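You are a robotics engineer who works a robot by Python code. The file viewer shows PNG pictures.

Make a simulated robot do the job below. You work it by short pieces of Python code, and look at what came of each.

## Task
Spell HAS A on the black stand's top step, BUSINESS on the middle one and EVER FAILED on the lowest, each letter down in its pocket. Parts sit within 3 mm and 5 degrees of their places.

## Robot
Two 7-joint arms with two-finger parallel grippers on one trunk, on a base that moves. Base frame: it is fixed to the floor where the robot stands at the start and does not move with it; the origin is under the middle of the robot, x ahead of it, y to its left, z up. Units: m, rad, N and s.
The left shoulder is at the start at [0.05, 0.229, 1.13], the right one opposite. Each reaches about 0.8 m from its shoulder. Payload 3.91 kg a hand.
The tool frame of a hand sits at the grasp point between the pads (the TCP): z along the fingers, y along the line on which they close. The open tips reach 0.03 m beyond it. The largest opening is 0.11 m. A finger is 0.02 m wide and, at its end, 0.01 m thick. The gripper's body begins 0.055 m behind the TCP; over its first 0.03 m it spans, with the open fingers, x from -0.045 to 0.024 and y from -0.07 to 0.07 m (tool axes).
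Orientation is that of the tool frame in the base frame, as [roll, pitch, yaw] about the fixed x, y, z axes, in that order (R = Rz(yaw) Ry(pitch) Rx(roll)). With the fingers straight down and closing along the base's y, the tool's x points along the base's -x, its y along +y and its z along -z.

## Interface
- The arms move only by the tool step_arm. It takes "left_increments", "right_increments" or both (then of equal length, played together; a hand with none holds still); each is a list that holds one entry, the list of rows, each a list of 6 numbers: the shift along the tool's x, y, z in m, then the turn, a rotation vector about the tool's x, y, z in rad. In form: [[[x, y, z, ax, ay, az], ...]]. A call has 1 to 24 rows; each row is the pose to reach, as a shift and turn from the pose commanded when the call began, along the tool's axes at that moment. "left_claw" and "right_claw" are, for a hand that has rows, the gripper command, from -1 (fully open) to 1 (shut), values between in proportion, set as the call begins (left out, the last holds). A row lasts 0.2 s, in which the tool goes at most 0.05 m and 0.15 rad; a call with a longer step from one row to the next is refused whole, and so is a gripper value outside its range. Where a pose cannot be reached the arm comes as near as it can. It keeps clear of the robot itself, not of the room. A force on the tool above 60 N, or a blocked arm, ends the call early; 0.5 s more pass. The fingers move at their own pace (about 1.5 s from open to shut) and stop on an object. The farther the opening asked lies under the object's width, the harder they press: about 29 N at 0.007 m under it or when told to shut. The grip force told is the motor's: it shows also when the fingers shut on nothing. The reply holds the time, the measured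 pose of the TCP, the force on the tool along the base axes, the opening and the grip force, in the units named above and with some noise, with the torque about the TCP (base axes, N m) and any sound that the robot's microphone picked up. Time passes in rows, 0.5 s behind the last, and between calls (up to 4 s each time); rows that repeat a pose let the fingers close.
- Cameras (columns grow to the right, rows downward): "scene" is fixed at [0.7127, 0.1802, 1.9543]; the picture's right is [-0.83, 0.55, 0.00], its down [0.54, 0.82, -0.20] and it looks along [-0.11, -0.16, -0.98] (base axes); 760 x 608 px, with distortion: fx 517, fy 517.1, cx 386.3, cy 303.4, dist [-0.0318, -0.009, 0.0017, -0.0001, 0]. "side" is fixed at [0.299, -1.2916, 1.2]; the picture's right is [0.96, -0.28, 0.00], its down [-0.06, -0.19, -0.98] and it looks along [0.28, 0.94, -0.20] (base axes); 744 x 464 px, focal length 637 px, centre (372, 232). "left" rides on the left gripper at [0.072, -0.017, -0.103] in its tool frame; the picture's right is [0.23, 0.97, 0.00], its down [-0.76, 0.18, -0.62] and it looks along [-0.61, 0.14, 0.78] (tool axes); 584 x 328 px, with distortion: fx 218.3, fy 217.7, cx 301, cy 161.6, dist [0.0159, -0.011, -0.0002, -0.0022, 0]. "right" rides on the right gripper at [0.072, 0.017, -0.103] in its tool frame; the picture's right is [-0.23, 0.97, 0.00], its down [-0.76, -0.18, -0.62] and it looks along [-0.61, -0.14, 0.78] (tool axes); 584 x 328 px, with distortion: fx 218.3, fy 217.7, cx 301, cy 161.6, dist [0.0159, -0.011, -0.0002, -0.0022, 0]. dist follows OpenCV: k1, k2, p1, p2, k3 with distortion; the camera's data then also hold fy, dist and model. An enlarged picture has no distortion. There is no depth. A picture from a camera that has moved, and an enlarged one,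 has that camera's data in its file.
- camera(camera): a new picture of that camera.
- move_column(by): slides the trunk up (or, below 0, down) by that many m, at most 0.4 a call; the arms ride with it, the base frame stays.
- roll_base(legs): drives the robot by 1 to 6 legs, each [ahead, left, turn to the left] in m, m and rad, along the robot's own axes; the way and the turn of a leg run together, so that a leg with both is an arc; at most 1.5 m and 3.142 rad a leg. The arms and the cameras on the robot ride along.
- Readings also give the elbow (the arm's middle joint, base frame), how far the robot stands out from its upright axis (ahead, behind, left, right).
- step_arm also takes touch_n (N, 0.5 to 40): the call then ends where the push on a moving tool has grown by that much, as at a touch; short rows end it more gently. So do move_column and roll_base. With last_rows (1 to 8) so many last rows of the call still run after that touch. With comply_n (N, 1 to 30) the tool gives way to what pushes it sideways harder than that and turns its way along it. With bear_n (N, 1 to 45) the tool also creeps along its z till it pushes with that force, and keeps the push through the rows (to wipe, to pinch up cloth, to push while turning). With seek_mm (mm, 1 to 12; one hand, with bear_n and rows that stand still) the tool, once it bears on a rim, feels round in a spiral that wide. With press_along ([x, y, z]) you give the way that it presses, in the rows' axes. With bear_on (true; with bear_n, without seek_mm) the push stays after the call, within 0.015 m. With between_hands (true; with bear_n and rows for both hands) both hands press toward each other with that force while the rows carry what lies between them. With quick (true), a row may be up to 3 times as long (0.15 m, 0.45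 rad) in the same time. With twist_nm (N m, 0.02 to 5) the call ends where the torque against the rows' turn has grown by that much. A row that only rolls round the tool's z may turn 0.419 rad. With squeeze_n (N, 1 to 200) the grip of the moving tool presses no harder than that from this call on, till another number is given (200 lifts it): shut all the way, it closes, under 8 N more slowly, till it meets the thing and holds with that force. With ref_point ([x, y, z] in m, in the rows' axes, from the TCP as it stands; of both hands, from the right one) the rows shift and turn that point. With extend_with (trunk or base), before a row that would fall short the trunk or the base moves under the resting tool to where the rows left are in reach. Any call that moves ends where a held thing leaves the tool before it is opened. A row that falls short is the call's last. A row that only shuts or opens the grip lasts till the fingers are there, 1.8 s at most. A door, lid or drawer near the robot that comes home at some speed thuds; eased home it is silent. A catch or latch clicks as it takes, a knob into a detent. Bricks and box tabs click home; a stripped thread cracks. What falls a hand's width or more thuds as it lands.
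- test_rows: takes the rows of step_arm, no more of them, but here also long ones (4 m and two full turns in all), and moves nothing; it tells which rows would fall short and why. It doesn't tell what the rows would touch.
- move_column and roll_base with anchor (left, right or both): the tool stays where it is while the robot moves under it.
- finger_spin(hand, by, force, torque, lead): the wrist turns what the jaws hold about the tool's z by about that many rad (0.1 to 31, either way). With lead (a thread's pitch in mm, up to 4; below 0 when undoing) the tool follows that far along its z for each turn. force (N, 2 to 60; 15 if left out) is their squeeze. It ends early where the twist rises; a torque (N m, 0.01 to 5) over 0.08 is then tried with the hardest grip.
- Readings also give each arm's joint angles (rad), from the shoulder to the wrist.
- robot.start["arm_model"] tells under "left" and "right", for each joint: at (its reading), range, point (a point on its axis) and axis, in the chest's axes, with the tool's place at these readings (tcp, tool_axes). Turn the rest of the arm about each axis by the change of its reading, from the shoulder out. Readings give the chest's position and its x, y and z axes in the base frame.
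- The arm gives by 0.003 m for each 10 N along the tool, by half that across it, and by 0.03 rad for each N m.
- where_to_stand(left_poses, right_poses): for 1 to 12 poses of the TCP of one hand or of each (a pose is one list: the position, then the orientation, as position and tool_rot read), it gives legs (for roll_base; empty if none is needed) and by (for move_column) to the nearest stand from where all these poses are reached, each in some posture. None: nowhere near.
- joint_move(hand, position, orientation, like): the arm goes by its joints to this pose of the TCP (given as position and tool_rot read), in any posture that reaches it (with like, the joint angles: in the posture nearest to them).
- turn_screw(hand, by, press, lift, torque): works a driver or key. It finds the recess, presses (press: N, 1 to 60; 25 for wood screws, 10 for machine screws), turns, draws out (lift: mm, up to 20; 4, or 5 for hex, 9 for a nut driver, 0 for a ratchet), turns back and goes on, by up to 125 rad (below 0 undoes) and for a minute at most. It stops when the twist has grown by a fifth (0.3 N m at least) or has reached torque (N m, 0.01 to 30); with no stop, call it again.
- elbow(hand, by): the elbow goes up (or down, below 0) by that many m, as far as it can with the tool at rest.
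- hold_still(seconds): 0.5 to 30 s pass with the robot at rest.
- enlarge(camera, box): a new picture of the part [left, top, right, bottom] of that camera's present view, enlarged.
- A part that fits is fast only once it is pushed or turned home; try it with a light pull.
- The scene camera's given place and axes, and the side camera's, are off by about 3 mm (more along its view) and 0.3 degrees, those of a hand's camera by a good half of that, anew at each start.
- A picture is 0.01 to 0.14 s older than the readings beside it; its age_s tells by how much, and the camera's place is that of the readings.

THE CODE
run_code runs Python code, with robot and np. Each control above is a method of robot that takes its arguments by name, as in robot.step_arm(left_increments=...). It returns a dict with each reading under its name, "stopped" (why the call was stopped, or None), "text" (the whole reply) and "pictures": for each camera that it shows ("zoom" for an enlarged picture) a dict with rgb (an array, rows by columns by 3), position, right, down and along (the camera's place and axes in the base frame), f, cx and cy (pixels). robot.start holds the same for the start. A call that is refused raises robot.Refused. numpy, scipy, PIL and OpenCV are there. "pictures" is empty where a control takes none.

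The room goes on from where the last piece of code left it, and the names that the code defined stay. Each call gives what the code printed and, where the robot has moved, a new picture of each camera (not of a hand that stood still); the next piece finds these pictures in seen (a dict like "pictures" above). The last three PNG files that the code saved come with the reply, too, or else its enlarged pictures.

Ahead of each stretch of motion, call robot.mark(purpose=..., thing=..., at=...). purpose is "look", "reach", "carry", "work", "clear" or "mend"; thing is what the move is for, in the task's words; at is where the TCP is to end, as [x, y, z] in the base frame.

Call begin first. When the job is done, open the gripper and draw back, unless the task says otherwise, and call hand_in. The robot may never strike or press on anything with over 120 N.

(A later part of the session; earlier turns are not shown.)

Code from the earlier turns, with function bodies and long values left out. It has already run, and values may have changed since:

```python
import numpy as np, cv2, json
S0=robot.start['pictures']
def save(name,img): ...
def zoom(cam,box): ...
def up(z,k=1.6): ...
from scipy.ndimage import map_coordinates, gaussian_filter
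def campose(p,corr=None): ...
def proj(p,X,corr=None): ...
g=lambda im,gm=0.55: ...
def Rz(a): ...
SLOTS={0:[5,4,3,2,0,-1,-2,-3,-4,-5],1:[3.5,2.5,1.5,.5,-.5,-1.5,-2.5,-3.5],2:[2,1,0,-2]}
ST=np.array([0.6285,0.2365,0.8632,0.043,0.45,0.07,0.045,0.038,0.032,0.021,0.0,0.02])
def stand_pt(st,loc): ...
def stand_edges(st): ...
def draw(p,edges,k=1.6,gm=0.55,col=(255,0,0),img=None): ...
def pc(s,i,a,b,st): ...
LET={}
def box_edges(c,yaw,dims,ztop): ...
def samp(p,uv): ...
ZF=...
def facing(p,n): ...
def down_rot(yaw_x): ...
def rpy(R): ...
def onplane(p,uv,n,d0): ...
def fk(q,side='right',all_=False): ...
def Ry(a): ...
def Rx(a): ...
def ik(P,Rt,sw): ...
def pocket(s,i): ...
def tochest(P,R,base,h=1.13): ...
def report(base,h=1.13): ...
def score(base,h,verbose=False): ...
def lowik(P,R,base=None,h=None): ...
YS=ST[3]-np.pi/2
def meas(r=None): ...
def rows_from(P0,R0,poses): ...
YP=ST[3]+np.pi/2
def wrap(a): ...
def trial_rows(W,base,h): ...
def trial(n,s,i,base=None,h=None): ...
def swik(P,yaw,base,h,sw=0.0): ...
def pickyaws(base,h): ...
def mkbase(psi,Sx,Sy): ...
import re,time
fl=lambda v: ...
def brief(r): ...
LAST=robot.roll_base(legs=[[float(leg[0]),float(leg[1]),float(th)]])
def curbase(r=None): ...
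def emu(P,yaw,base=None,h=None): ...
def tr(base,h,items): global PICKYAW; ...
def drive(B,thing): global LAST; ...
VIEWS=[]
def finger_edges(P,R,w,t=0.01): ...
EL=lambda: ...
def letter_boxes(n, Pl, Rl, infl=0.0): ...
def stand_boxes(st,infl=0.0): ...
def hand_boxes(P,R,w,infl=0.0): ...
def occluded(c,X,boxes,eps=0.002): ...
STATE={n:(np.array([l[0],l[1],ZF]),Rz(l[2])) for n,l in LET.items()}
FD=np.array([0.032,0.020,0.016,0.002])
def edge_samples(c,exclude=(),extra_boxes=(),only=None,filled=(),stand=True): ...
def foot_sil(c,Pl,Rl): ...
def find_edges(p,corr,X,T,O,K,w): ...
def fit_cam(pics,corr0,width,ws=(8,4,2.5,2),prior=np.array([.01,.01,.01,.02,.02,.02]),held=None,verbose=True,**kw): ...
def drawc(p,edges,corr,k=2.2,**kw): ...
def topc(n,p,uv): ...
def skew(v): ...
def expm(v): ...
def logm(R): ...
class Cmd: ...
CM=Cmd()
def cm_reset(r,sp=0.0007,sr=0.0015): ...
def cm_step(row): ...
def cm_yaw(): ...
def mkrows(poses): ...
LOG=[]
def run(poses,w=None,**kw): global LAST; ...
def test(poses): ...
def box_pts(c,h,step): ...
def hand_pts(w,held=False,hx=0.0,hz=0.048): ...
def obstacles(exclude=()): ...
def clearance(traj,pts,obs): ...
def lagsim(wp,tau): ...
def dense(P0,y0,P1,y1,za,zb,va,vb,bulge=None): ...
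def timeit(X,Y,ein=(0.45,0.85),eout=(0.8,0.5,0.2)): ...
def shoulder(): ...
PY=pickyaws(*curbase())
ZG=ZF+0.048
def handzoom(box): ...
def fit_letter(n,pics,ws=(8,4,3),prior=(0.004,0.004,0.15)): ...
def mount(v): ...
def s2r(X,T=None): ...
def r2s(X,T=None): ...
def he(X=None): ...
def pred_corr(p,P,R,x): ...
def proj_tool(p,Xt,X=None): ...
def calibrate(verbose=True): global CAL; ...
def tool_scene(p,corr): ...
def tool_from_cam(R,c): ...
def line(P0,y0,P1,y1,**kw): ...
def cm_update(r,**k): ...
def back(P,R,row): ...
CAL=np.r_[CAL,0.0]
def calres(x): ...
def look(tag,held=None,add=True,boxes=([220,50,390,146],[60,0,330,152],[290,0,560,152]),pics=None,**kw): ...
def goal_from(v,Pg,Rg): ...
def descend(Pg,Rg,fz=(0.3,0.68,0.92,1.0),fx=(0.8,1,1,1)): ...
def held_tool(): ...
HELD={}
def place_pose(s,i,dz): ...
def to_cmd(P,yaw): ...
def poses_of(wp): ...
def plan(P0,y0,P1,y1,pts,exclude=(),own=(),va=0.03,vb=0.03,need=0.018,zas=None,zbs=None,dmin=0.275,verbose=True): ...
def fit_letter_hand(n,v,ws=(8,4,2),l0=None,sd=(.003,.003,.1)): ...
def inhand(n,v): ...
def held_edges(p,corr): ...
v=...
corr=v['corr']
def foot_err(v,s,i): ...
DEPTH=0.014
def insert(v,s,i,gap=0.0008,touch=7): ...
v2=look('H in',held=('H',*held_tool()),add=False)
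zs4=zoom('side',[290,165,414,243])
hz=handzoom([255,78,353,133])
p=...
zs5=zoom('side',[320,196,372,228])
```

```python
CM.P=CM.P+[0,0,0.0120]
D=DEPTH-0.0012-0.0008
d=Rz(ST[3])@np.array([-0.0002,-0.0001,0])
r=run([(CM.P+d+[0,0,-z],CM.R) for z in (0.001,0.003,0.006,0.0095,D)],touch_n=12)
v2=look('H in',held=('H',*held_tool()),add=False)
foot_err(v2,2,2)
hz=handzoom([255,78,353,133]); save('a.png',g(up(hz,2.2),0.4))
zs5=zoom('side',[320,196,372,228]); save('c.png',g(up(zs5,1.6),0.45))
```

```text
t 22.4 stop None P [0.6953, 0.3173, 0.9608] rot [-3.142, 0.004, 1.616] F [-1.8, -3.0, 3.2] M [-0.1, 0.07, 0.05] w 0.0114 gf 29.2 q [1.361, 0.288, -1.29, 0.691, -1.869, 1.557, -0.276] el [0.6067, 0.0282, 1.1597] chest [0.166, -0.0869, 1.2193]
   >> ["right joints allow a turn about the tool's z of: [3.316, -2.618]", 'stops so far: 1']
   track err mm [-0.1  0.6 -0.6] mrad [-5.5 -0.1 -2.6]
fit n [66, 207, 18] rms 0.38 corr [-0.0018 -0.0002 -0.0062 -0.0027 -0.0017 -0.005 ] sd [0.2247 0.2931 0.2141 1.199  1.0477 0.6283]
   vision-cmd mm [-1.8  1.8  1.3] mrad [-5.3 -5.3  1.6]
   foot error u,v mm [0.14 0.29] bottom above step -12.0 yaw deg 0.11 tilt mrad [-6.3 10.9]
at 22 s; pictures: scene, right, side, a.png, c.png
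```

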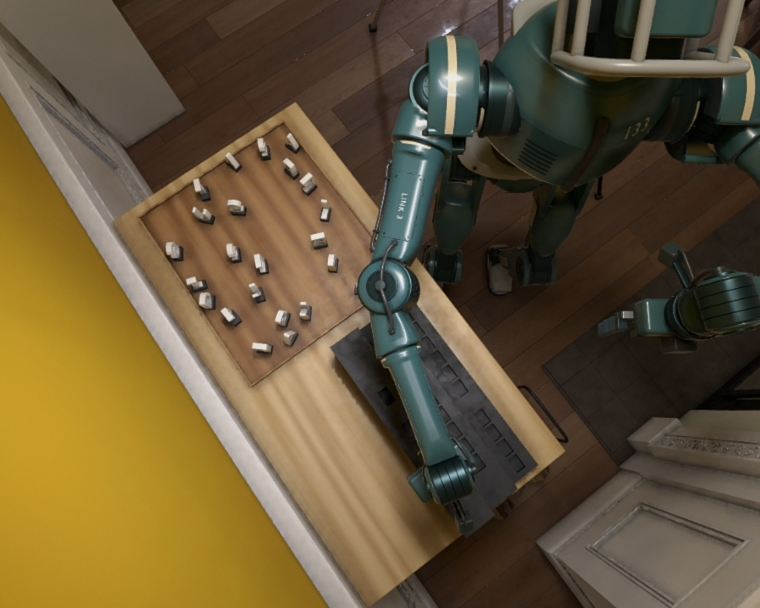

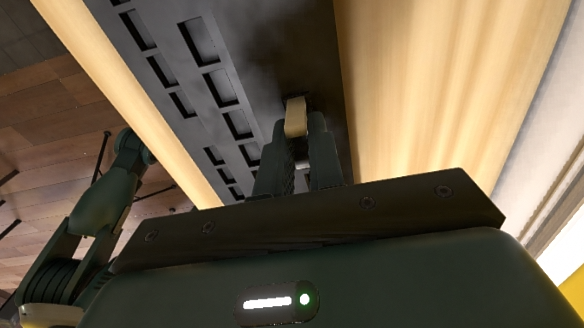

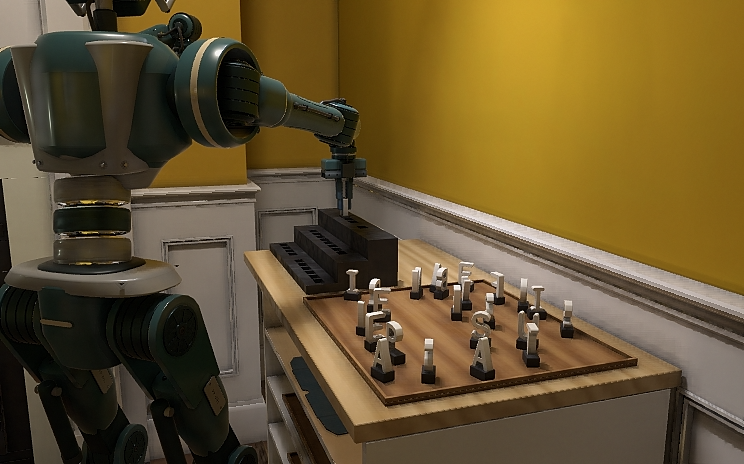

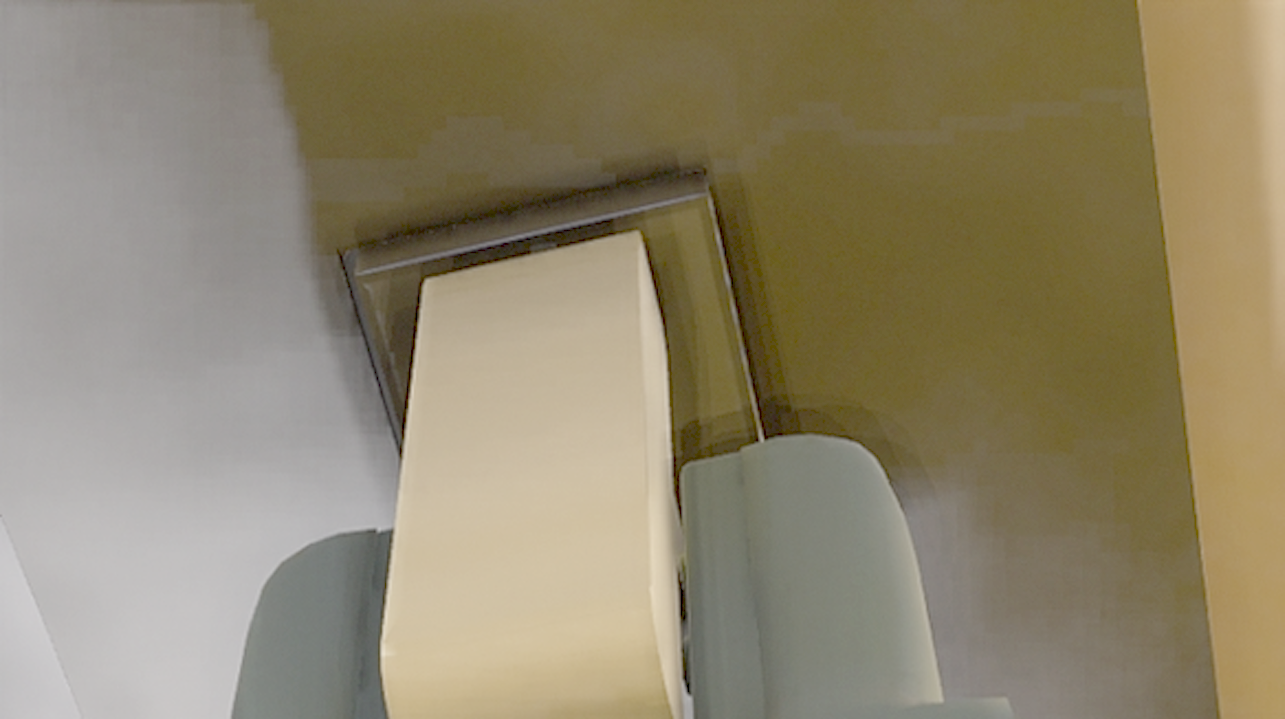

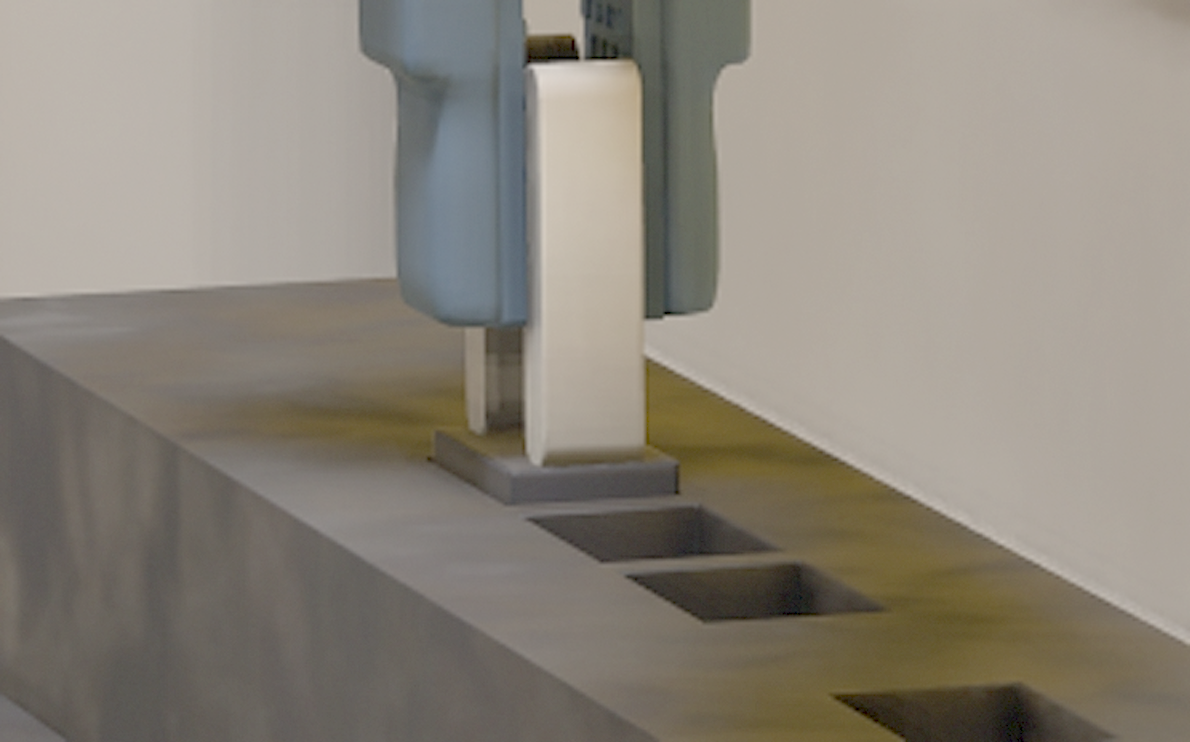

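```python
def pocket(s,i): return stand_pt(ST,[(s-1)*ST[5]-0.0003,i*ST[7],(s-1)*ST[6]])
FILLED=set(); PLACED={}
def glyph_edges(n,Pl,Rl):
    E=[]
    for bc,Rb,h in letter_boxes(n,Pl,Rl):
        V=[bc+Rb@(h*[a,b,c]) for a in(-1,1) for b in(-1,1) for c in(-1,1)]
        E+=[(V[i],V[j]) for i in range(8) for j in range(i) if bin(i^j).count('1')==1]
    return E
def top_edges(n):
    Pl,Rl=STATE[n]; c=[Pl+Rl@[a*.016,b*.01,0] for a,b in((-1,-1),(1,-1),(1,1),(-1,1))]
    x={'A':[0],'L':[-12],'H':[-12,12],'U':[-12,12],'V':[-12,12],'N':[-12,12],'S':[0]}.get(n[0],[-7,3])
    return [(c[k],c[(k+1)%4]) for k in range(4)]+[(Pl+Rl@[u/1e3,-.006,.0465],Pl+Rl@[u/1e3,.006,.0465]) for u in x]
def sidecheck(n,half=30):
    q=proj(S0['side'],STATE[n][0]+[0,0,0.02])[0]; z=zoom('side',[int(q[0]-62),int(q[1]-39),int(q[0]+62),int(q[1]+39)])
    im=draw(z,top_edges(n),k=2.4,gm=0.5); c=(proj(z,STATE[n][0]+[0,0,0.022])[0]*2.4).astype(int)
    return im[max(0,c[1]-230):c[1]+230,max(0,c[0]-230):c[0]+230]
def release(n,s,i,w=0.028):
    robot.mark(purpose='clear',thing='letter '+n[0],at=fl(CM.P+[0,0,0.05]))
    r=run([(CM.P,CM.R)],w=w)
    STATE[n]=(pocket(s,i)+[0,0,0.002],Rz(YS)); FILLED.add((s,float(i))); PLACED[n]=(s,i); HELD.clear(); return r
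o=calibrate(); print(np.round(o.fun[14:14+6*len(VIEWS)].reshape(-1,6),1))
r=release('H',2,2)
hz=handzoom([255,78,353,133]); save('a.png',g(up(hz,2.2),0.4)); save('b.png',sidecheck('H'))
zs5=zoom('side',[320,196,372,228]); save('c.png',g(up(zs5,1.6),0.45))
```

```text
T [-1.  -1.2 -1.   2.5  0.   0.5] HE [ 2.4  0.1 -2.4 -6.2 -0.  -6.4] tip 1.1 sd [0.4 0.4 1.4 0.9 1.4 1.5 0.3 0.3 1.4 1.6 1.3 1.7 1.3 3. ]
[[ 1.  -0.2  0.9  0.5 -2.4  1.6]
 [-0.2  3.8 -0.  -0.9  0.1 -1.8]
 [ 0.6 -0.4  0.5  0.7 -0.5  0.4]
 [-2.  -1.2  0.1  0.8  0.2 -1.1]
 [ 2.3 -0.2  0.4 -0.   1.5  2. ]]
t 23.4 stop None P [0.697, 0.3173, 0.9605] rot [3.14, 0.002, 1.616] F [0.1, 0.2, -0.5] M [0.04, -0.01, 0.02] w 0.0285 gf 0.1 q [1.361, 0.288, -1.292, 0.693, -1.871, 1.555, -0.274] el [0.612, 0.0322, 1.1619] chest [0.1665, -0.0864, 1.2193]
   >> ["right joints allow a turn about the tool's z of: [3.316, -2.618]", 'stops so far: 1']
   track err mm [ 1.6  0.6 -0.9] mrad [-3.5 -1.2 -2.6]
at 23 s; pictures: scene, right, side, a.png, b.png, c.png
```

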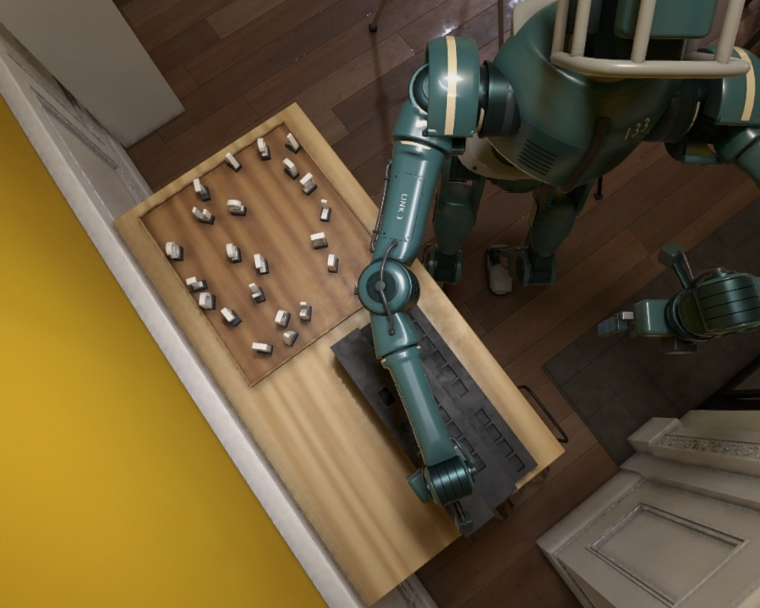

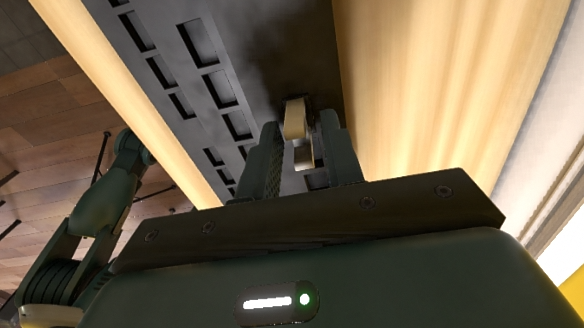

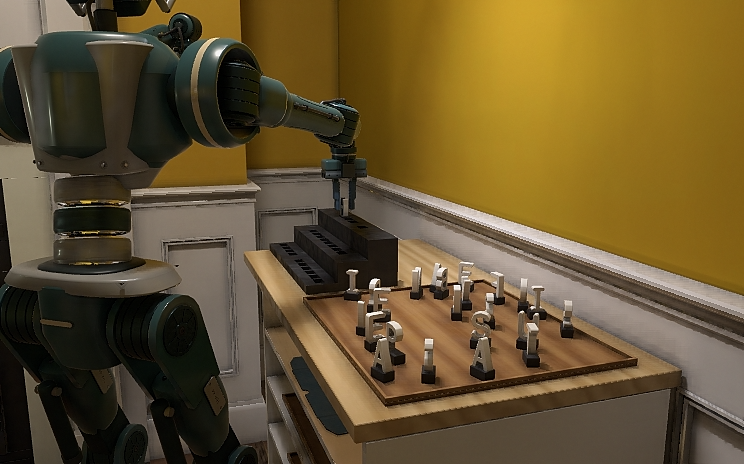

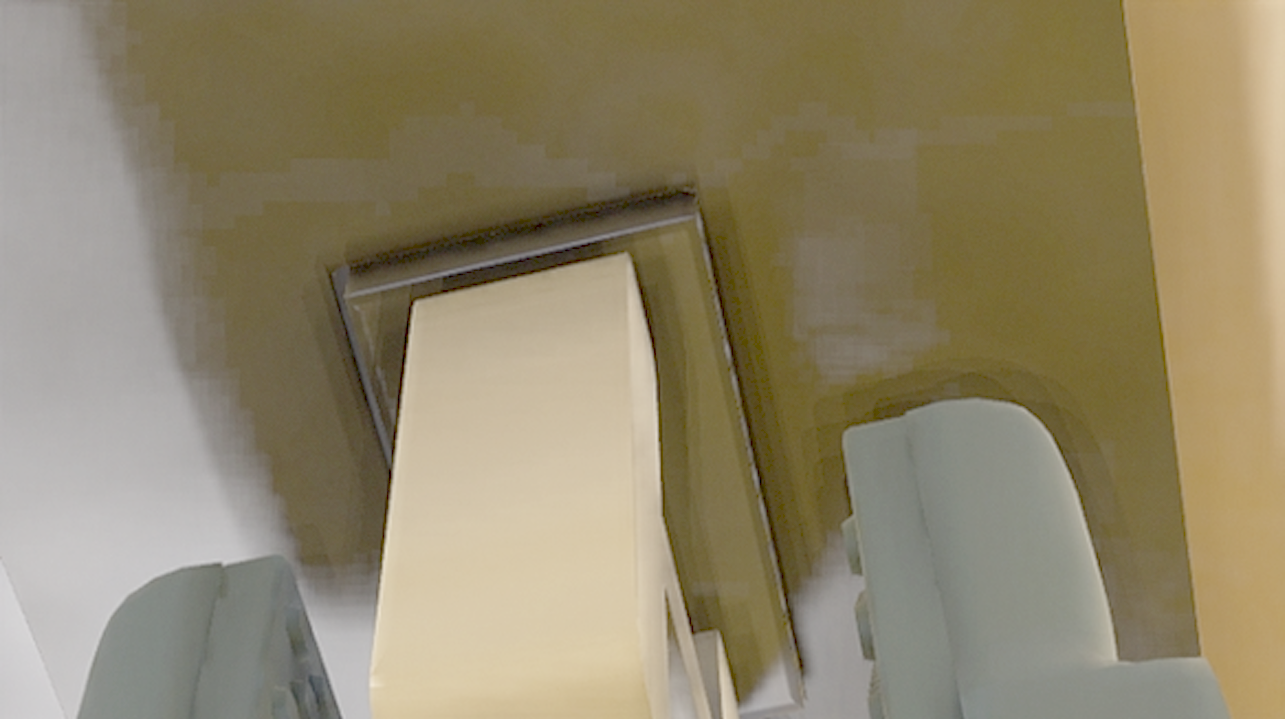

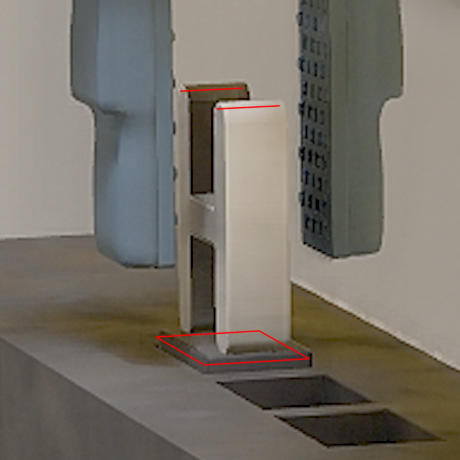

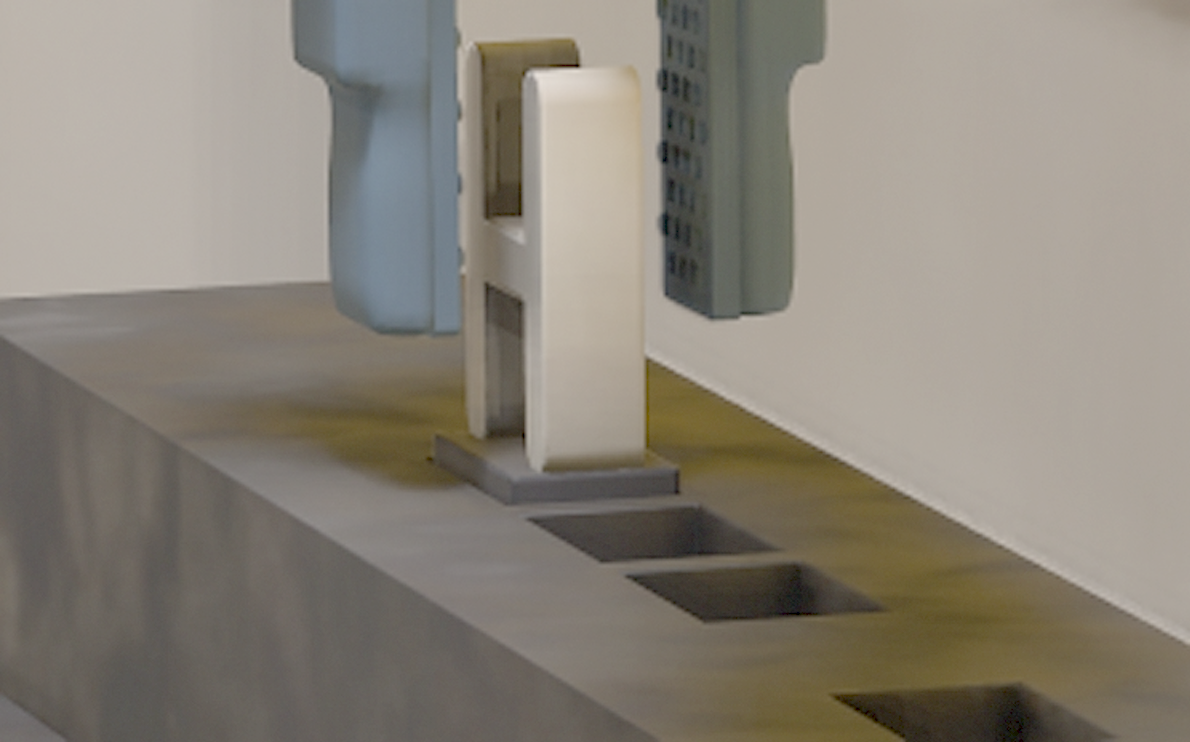

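```python
DEPTH=0.013
STATE['H']=(pocket(2,2)+[0,0,0.003],Rz(YS))
def release(n,s,i,w=0.028):
    robot.mark(purpose='clear',thing='letter '+n[0],at=fl(CM.P))
    r=run([(CM.P,CM.R)],w=w)
    STATE[n]=(pocket(s,i)+[0,0,0.016-DEPTH],Rz(YS)); FILLED.add((s,float(i))); PLACED[n]=(s,i); HELD.clear(); return r
def brief(r):
    print('t',r['clock'],'P',r['right_position'],'F',r['right_wrist_force'],'w',r['right_width'],'gf',r['right_grasp_force'],'q',[round(x,2) for x in r['right_joint angles']],'elz',r['right_elbow'][2],'h',r['chest position'][2])
    extra=[l for l in r['text'].split('\n') if not re.match(r'(clock|left_|right_|trunk travel|robot x|stands out|chest |stops so far|right joints allow)',l)]
    if extra: print('   >>',extra)
def run(poses,w=None,**kw):
    global LAST
    rows=mkrows(poses); a=dict(right_increments=[rows],**kw)
    if w is not None: a['right_claw']=float(np.clip(1-2*w/0.11,-1,1))
    r=robot.step_arm(**a); LAST=r; brief(r); y=None
    cm_step(rows[-1]); y=cm_update(r)
    if r['stopped'] or 'commanded pose' in r['text'] or 'short' in r['text']: print('!! STOP/SHORT',np.round(y*1e3,1)); r['bad']=True
    elif np.abs(y[:3]).max()>0.005 or np.abs(y[3:]).max()>0.02: print('!! big tracking error',np.round(y*1e3,1)); r['bad']=True
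    else: r['bad']=False
    for P,R in poses: CM.yaw=CM.yaw+wrap(np.arctan2(R[1,0],R[0,0])-CM.yaw)
    LOG.append((r,rows,y,CM.P.copy(),CM.R.copy())); return r
def test(poses):
    if len(poses)>24: poses=[poses[int(round(k))] for k in np.linspace(0,len(poses)-1,24)]
    return robot.test_rows(right_increments=[mkrows(poses)])['text']
def go(wp,first_short=True,w=None):
    """run a planned path; one that is too long for a call is cut in two"""
    if len(wp)<=24: return run(poses_of(wp),w=w)
    Z=np.array([np.r_[CM.P,cm_yaw()]]+[np.r_[P,y] for P,y in wp]); t=np.linspace(0,len(Z)-1,(len(Z)-1)*10+1)
    Z=np.stack([np.interp(t,np.arange(len(Z)),Z[:,i]) for i in range(4)],1)
    for k in (range(20,len(Z)-5) if first_short else range(len(Z)-20,5,-1)):
        a=timeit(Z[:k+1,:3],Z[:k+1,3],**({'eout':(0.6,)})); b=timeit(Z[k:,:3],Z[k:,3],ein=(0.6,))
        if len(a)<=24 and len(b)<=24: break
    print('   cut',len(a),len(b))
    r=run(poses_of(a),w=w)
    return r if r['bad'] else run(poses_of(b))
GOFF={'U':0.006,'L':0.007}    # finger centre along the tool's x from the letter's centre
def grasp_pose(n,yaw):
    yaw=yaw+(LET[n][2]-yaw+np.pi/2)%np.pi-np.pi/2
    return np.array([*LET[n][:2],ZG])+down_rot(yaw)[:,0]*GOFF.get(n,0),yaw
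def reach(n,yaw=None,w=0.028,dz=0.0,dry=False,shift=np.zeros(3),**kw):
    Pg,yg=to_cmd(*grasp_pose(n,PY[n][0] if yaw is None else yaw)); Pg=Pg+[0,0,dz]+shift
    wp,ok=plan(CM.P,cm_yaw(),Pg,yg,hand_pts(max(w,0.028) if not kw.pop('narrow',0) else w),va=0.03,vb=max(0.005,0.03-dz),**kw); t=test(poses_of(wp)); print('  ',t)
    if dry or ok<0 or not t.startswith('every'): return None
    robot.mark(purpose='reach',thing='letter '+n[0],at=fl(Pg-[0,0,dz]))
    return go(wp,first_short=False,w=w if abs(w-LAST['right_width'])>0.003 else None)
TRAYBOX=([220,70,390,166],[60,0,330,152],[290,0,560,152],[0,90,270,242],[314,90,584,242])
def look_tray(n,tag,add=True):
    return look(n+' '+tag,add=add,only=[m for m in LET if m!=n],filled=FILLED,boxes=TRAYBOX,ws=(7,4,2))
def check_letter(n,v):
    res_=fit_letter_hand(n,v); Pt,Rt=tool_scene(v['pics'][0],v['corr'])
    save('a.png',drawc(v['pics'][0],box_edges(LET[n],LET[n][2],FD[:3],ZF)+finger_edges(Pt,Rt,LAST['right_width']),v['corr'],k=1.5))
    if res_ is None: print('   letter not found'); return None
    l=res_[0]; e=Rt.T@(np.array([l[0],l[1],ZF])-Pt)
    print('   letter vs map mm/mrad',np.round((l-LET[n])*1e3,1),res_[1:],'in tool',np.round(e*1e3,1),'yaw',round(np.degrees((l[2]-np.arctan2(Rt[1,0],Rt[0,0])+np.pi/2)%np.pi-np.pi/2),1))
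    return res_
r=reach('A3')
if r and not r['bad']:
    v=look_tray('A3','around'); res_=check_letter('A3',v)
```

```text
plan rows 14 za 1.026 zb 1.023 bulge [0. 0.] slack 0.0001 {'H': 5.7, 'B': 6.4, 'A3': 5.6}
   every row is in reach
t 26.6 P [0.8078, -0.0621, 0.8663] F [-1.2, 0.7, 0.2] w 0.0285 gf 0.1 q [0.85, 1.4, -1.26, 1.52, -1.67, 1.17, 0.56] elz 1.1754 h 1.2193
fit n [27, 2, 92, 0, 54] rms 0.44 corr [-0.001   0.0088 -0.0043 -0.0394  0.0013  0.0131] sd [0.5139 0.8613 0.3624 3.9944 2.8259 1.7464]
   vision-cmd mm [-2.4 -1.   0.7] mrad [ 21.8 -27.   17.3]
   letter vs map mm/mrad [-1.6 -0.4 10.7] (55, 83, np.float64(0.8424931616732755)) in tool [-0.7  0.1 48.7] yaw -0.4
at 27 s; pictures: scene, right, side, a.png
```

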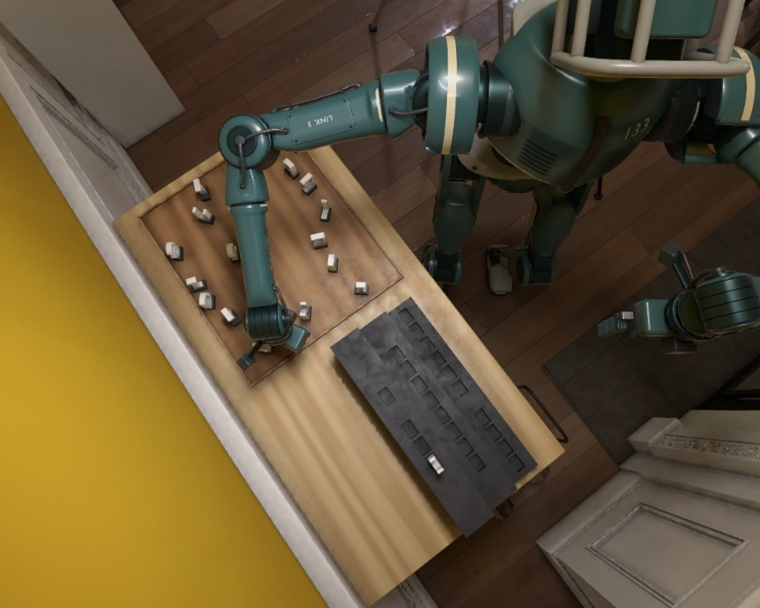

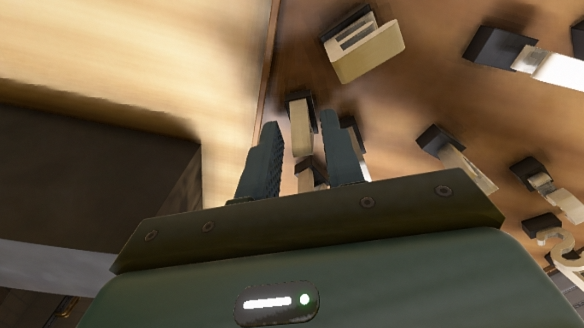

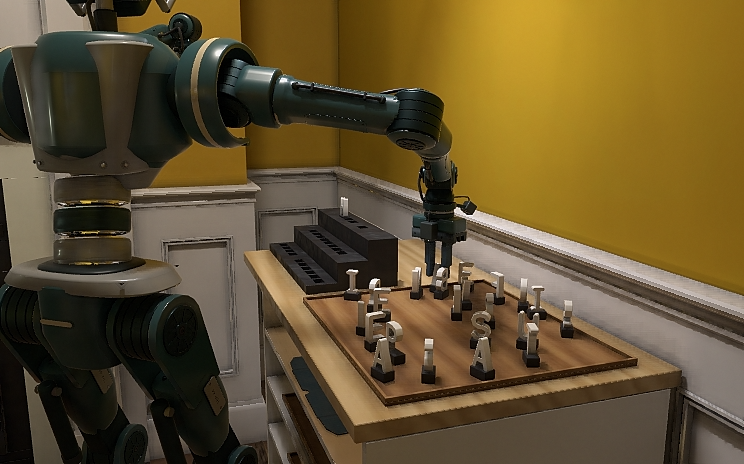

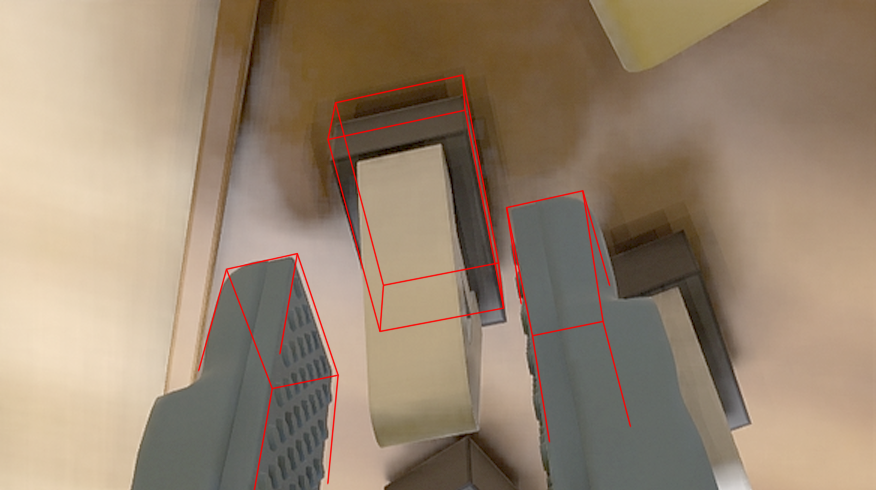

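```python
VIEWS.pop()
hz=handzoom([255,78,353,133]); save('a.png',g(up(hz,2.2),0.45))
c0=pred_corr(hz,CM.P,CM.R,CAL)
save('b.png',drawc(v['pics'][2],EL(),c0,gm=0.45))
Pl,Rl=STATE['A3']; Pt,Rt=tool_scene(hz,c0); sg=np.sign(Rl[:,0]@Rt[:,0])
xs=np.arange(0.008,0.0262,0.0005)
C=np.mean([samp(hz,proj(hz,Pl+np.c_[sg*xs,np.full_like(xs,y),0*xs]@Rl.T,c0)) for y in np.linspace(-.004,.004,9)],0)
for x,c in zip(xs,C): print(round(x*1e3,1),c.round())
```

```text
8.0 [143. 119.  87.]
8.5 [143. 118.  87.]
9.0 [141. 117.  86.]
9.5 [140. 115.  85.]
10.0 [138. 113.  83.]
10.5 [136. 112.  82.]
11.0 [135. 110.  80.]
11.5 [133. 108.  78.]
12.0 [131. 107.  77.]
12.5 [129. 105.  75.]
13.0 [122.  99.  73.]
13.5 [13.  7.  3.]
14.0 [6. 4. 2.]
14.5 [27. 21. 15.]
15.0 [44. 34. 24.]
15.5 [43. 33. 23.]
16.0 [42. 32. 22.]
16.5 [42. 32. 22.]
17.0 [41. 31. 22.]
17.5 [40. 31. 21.]
18.0 [39. 29. 20.]
18.5 [37. 28. 19.]
19.0 [34. 25. 17.]
19.5 [28. 19. 11.]
20.0 [18.  9.  3.]
20.5 [22. 11.  3.]
21.0 [34. 20.  6.]
21.5 [42. 25.  7.]
22.0 [52. 32. 10.]
22.5 [52. 32. 10.]
23.0 [53. 32.  9.]
23.5 [54. 33.  9.]
24.0 [55. 33.  9.]
24.5 [56. 33.  9.]
25.0 [56. 33.  9.]
25.5 [57. 34.  9.]
26.0 [58. 34. 10.]
at 27 s; pictures: a.png, b.png
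```

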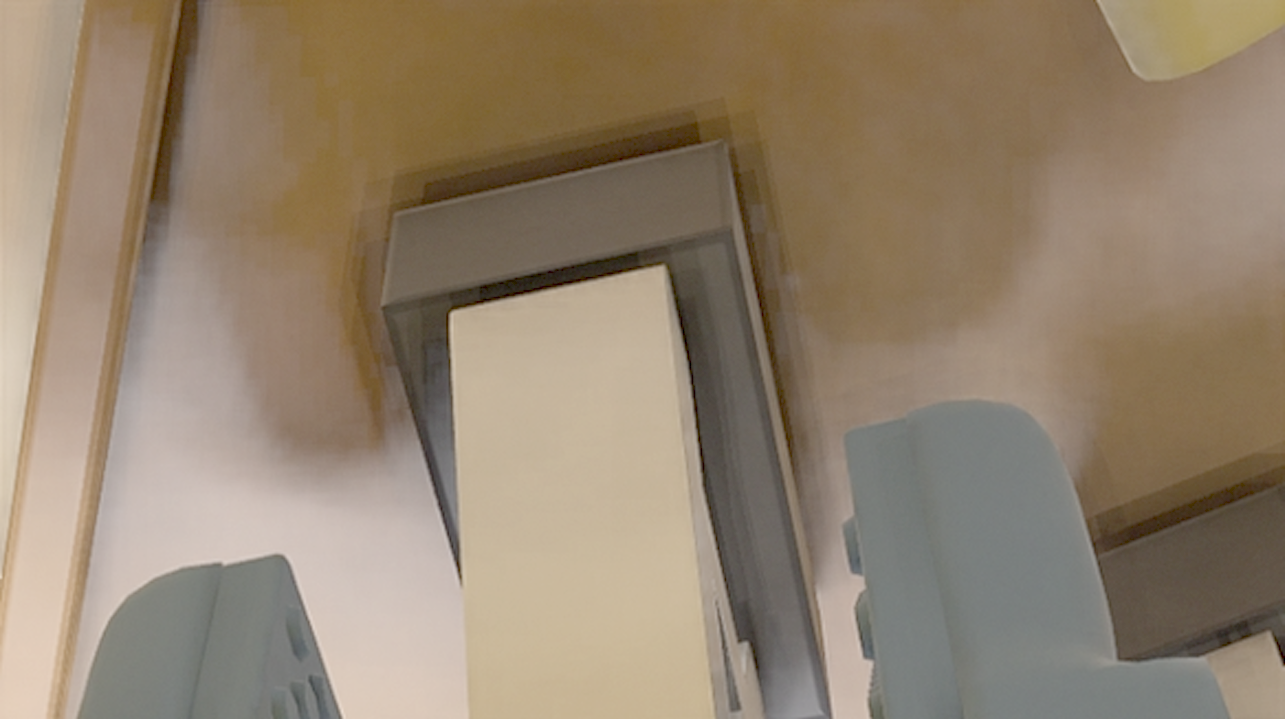

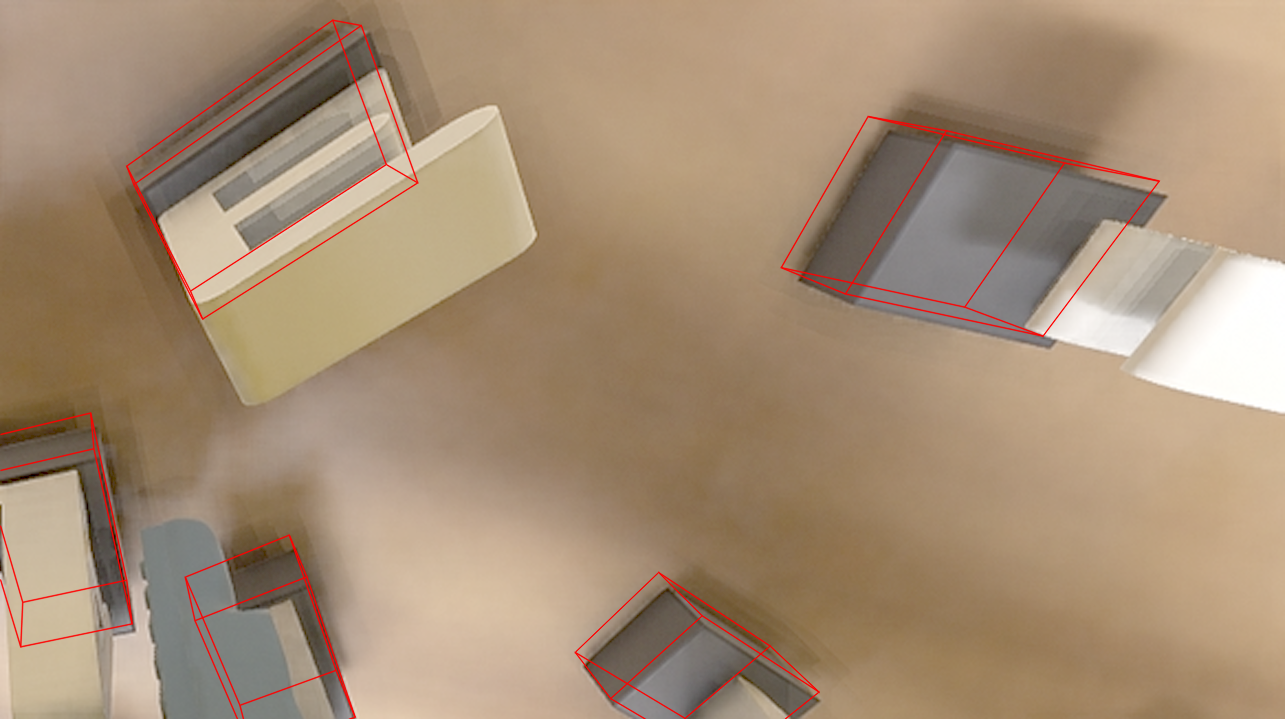

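```python
FOOTBOX=[255,78,353,133]
def logimg(p):
    if '_l' not in p: p['_l']=np.stack([gaussian_filter(np.log(p['rgb'][...,i]+10.),0.8) for i in range(3)],-1)
    return p['_l']
def sampl(p,uv):
    f=logimg(p); u=uv.reshape(-1,2)
    return np.stack([map_coordinates(f[...,i],[u[:,1]-.5,u[:,0]-.5],order=1,mode='nearest') for i in range(3)],-1).reshape(*uv.shape[:-1],3)
def find_foot(p,x0,hz=0.048,y0=0.0,rx=0.0045,ry=0.0035):
    """centre of the foot's top in the tool frame, from its end face"""
    def grad(Xs,d):  # Xs[...,n,3]; colour step across the edge, averaged along it
        a=sampl(p,proj_tool(p,(Xs+d).reshape(-1,3)).reshape(*Xs.shape[:-1],2)); b=sampl(p,proj_tool(p,(Xs-d).reshape(-1,3)).reshape(*Xs.shape[:-1],2))
        return np.minimum(np.linalg.norm(a-b,axis=-1),0.5)
    x,y=x0,y0; dx=np.array([0.00015,0,0]); dy=np.array([0,0.00015,0])
    for it in range(2):
        xs=x0+np.arange(-rx,rx,0.00005); t=np.linspace(-0.0075,0.0075,25)
        def line_x(z): return np.stack(np.broadcast_arrays(xs[:,None]+0.016,y+t[None],hz+z),-1)
        e1=grad(line_x(0.014),dx).mean(1); e2=grad(line_x(0.0003),dx).mean(1); inner=np.max([grad(line_x(z),dx).mean(1) for z in np.arange(0.0025,0.0121,0.0008)],0)
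        scx=np.sqrt(e1*e2)+0.5*e1-2*inner; x=xs[np.argmax(scx)]
        ys=y0+np.arange(-ry,ry,0.00005); zz=np.linspace(0.001,0.013,14); xx=np.linspace(0.010,0.0155,10)
        def ed(s):
            A=np.stack(np.broadcast_arrays(x+0.016,ys[:,None]+s*0.00995,hz+zz[None]),-1); B=np.stack(np.broadcast_arrays(x+xx[None],ys[:,None]+s*0.00995,hz),-1)
            return grad(A,dy).mean(1)+0.5*grad(B,dy).mean(1)
        a,b=ed(-1),ed(1); scy=np.sqrt(a*b); y=ys[np.argmax(scy)]
    far=np.abs(xs-x)>0.0008
    return np.array([x,y,hz]),(round(scx.max(),2),round(scx[far].max(),2),round(scy.max(),2))
def foot_overlay(p,hp,k=1.5,gm=0.45):
    im=np.ascontiguousarray(g(up(p,k),gm).clip(0,255).astype(np.uint8))
    for a in ([[.016,-.01,0],[.016,.01,0],[.016,.01,.014],[.016,-.01,.014],[.016,-.01,0],[0.004,-.01,0]],[[.016,.01,0],[0.004,.01,0]]):
        q=proj_tool(p,hp+np.array(a))*k-.5; cv2.polylines(im,[np.round(q*16).astype(np.int32)],False,(255,0,0),1,cv2.LINE_AA,4)
    return im
hp,q=find_foot(hz,0.0); print(hp,q)
pH=VIEWS[3]['pics'][0]; hp2,q2=find_foot(pH,0.0); print(hp2,q2)
save('a.png',np.vstack([foot_overlay(hz,hp),foot_overlay(pH,hp2)]))
```

```text
[-0.0016  0.0005  0.048 ] (np.float64(0.64), np.float64(-0.39), np.float64(0.48))
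[ 0.0002 -0.0004  0.048 ] (np.float64(0.41), np.float64(-0.18), np.float64(0.62))
at 27 s; pictures: a.png
```

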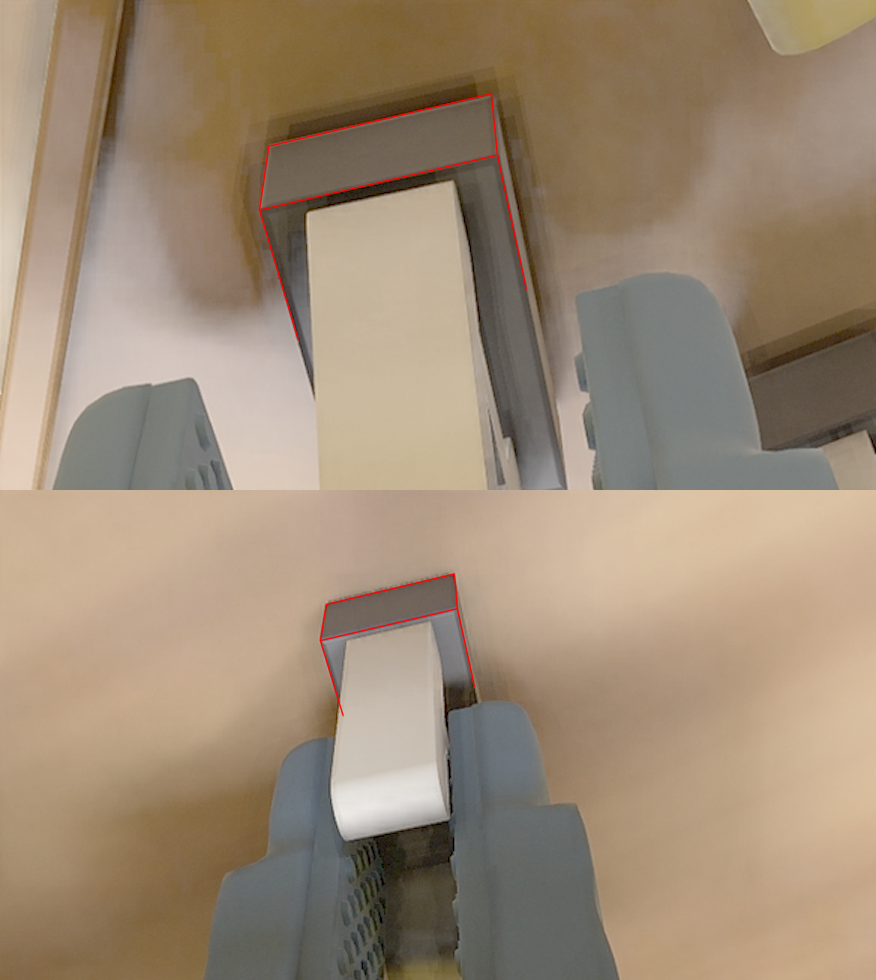

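```python
YHELD=-0.0004; PICKRES=[]; PLACERES=[]; TILES=[]
def grasp(n,hz_=None):
    x0=-GOFF.get(n,0); p=handzoom(FOOTBOX); hz0=hz_ or float(r2s(CM.P)[2]-ZF); hp,q=find_foot(p,x0,hz0,rx=0.006,ry=0.005)
    print('   before closing',np.round(hp*1e3,1),q)
    if q[0]<0.12 or q[0]-q[1]<0.15 or q[2]<0.1: save('a.png',foot_overlay(p,hp)); print('!! foot not found'); return False
    e=np.array([hp[0]-x0,hp[1]-YHELD,0]); PICKRES.append((n,CM.P.copy(),CM.R@e))
    robot.mark(purpose='reach',thing='letter '+n[0],at=fl(CM.P))
    if abs(e[1])>0.0015 or abs(e[0])>0.003: r=run([(CM.P+CM.R@e,CM.R)]*3,w=0.0)
    else: r=run([(CM.P,CM.R)],w=0.0)
    if not(0.009<r['right_width']<0.0135) or r['bad']: print('!! odd grip'); return False
    return measure_held(n,hz0)
def measure_held(n,hz0):
    p=handzoom(FOOTBOX); hp,q=find_foot(p,-GOFF.get(n,0),hz0,y0=YHELD,ry=0.002); print('   held',np.round(hp*1e3,1),q)
    HELD['img']=foot_overlay(p,hp,k=1.1); HELD['pic']=p
    if q[0]<0.12 or q[0]-q[1]<0.15 or q[2]<0.1: save('a.png',HELD['img']); print('!! foot not found'); return False
    Rh,th=he(); HELD.update(n=n,pc=Rh@(hp-th),Rc=Rh@np.diag([-1.,1,-1])); return True
STANDBOX=([220,50,390,146],[60,0,330,152],[290,0,560,152],[100,60,370,212])
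def carry(n,s,i,dz=0.007,dry=False,**kw):
    hp,hR=held_tool(); Pg,yg=to_cmd(*place_pose(s,i,dz))
    if PLACERES: Pg=Pg-np.mean([x[1] for x in PLACERES[-2:]],0)*[1,1,0.5]*0.8
    wp,ok=plan(CM.P,cm_yaw(),Pg,yg,hand_pts(0.012,True,hp[0],hp[2]),exclude=(n,),va=0.025,vb=0.008,**kw); t=test(poses_of(wp)); print('  ',t)
    if dry or ok<0 or not t.startswith('every'): return None
    robot.mark(purpose='carry',thing='letter '+n[0],at=fl(Pg-[0,0,dz+DEPTH]))
    return go(wp,first_short=True)
def look_pocket(n,s,i,show=True):
    v=look(n+' over pocket',held=(n,*held_tool()),boxes=STANDBOX,filled=FILLED,only=[])
    f,a,Rl=foot_err(v,s,i); hp,hR=held_tool(); fc=r2s(CM.P+CM.R@(hp+hR@[0,0,-0.014])); PLACERES.append((n,f-fc)); print('   foot-cmd',np.round((f-fc)*1e3,1))
    if show:
        p=v['pics'][0]; im=drawc(p,stand_edges(ST)+held_edges(p,v['corr'])+sum([top_edges(m) for m in PLACED],[]),v['corr'],k=1.5,gm=0.45)
        q=proj(S0['side'],f+[0,0,0.015])[0]; z=zoom('side',[int(q[0]-62),int(q[1]-39),int(q[0]+62),int(q[1]+39)])
        sd=draw(z,stand_edges(ST)+held_edges(p,v['corr']),k=2.4,gm=0.45); c=(proj(z,f+[0,0,0.015])[0]*2.4).astype(int); sd=sd[c[1]-180:c[1]+180,c[0]-117:c[0]+117]
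        bot=np.zeros((360,876,3),np.uint8); h=HELD['img'][:360,:642]; bot[:h.shape[0],:h.shape[1]]=h; bot[:sd.shape[0],642:642+sd.shape[1]]=sd
        save('a.png',np.vstack([im[:,:876],bot]))
    return v
if grasp('A3'):
    r=carry('A3',2,1)
    if r and not r['bad']: v=look_pocket('A3',2,1)
```

```text
before closing [-1.6  0.5 48. ] (np.float64(0.63), np.float64(0.03), np.float64(0.48))
t 27.3 P [0.8076, -0.0624, 0.8674] F [0.8, -0.3, 0.5] w 0.0114 gf 28.9 q [0.86, 1.4, -1.26, 1.53, -1.67, 1.17, 0.56] elz 1.1772 h 1.2193
   held [-1.8 -0.3 48. ] (np.float64(0.65), np.float64(-0.13), np.float64(0.49))
plan rows 13 za 0.988 zb 1.025 bulge [0. 0.] slack 0.0025 {'B': 8.1, 'step2': 7.0, 'H': 7.5}
   every row is in reach
t 30.6 P [0.6968, 0.2801, 0.9798] F [0.0, 0.3, -0.8] w 0.0114 gf 28.8 q [1.34, 0.47, -1.26, 1.0, -1.86, 1.62, -0.16] elz 1.1592 h 1.2198
fit n [79, 261, 20, 268] rms 0.42 corr [ 0.     -0.0019 -0.0061 -0.0025  0.0057 -0.0129] sd [0.1754 0.2049 0.1613 0.6923 0.6921 0.5343]
   vision-cmd mm [-0.6  1.4 -0.6] mrad [-3.6 -2.9 -3.6]
   foot error u,v mm [-0.41  1.15] bottom above step 6.4 yaw deg -0.21 tilt mrad [-2.9  3.6]
   foot-cmd [-0.5  1.1 -0.6]
at 31 s; pictures: scene, right, side, a.png
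```

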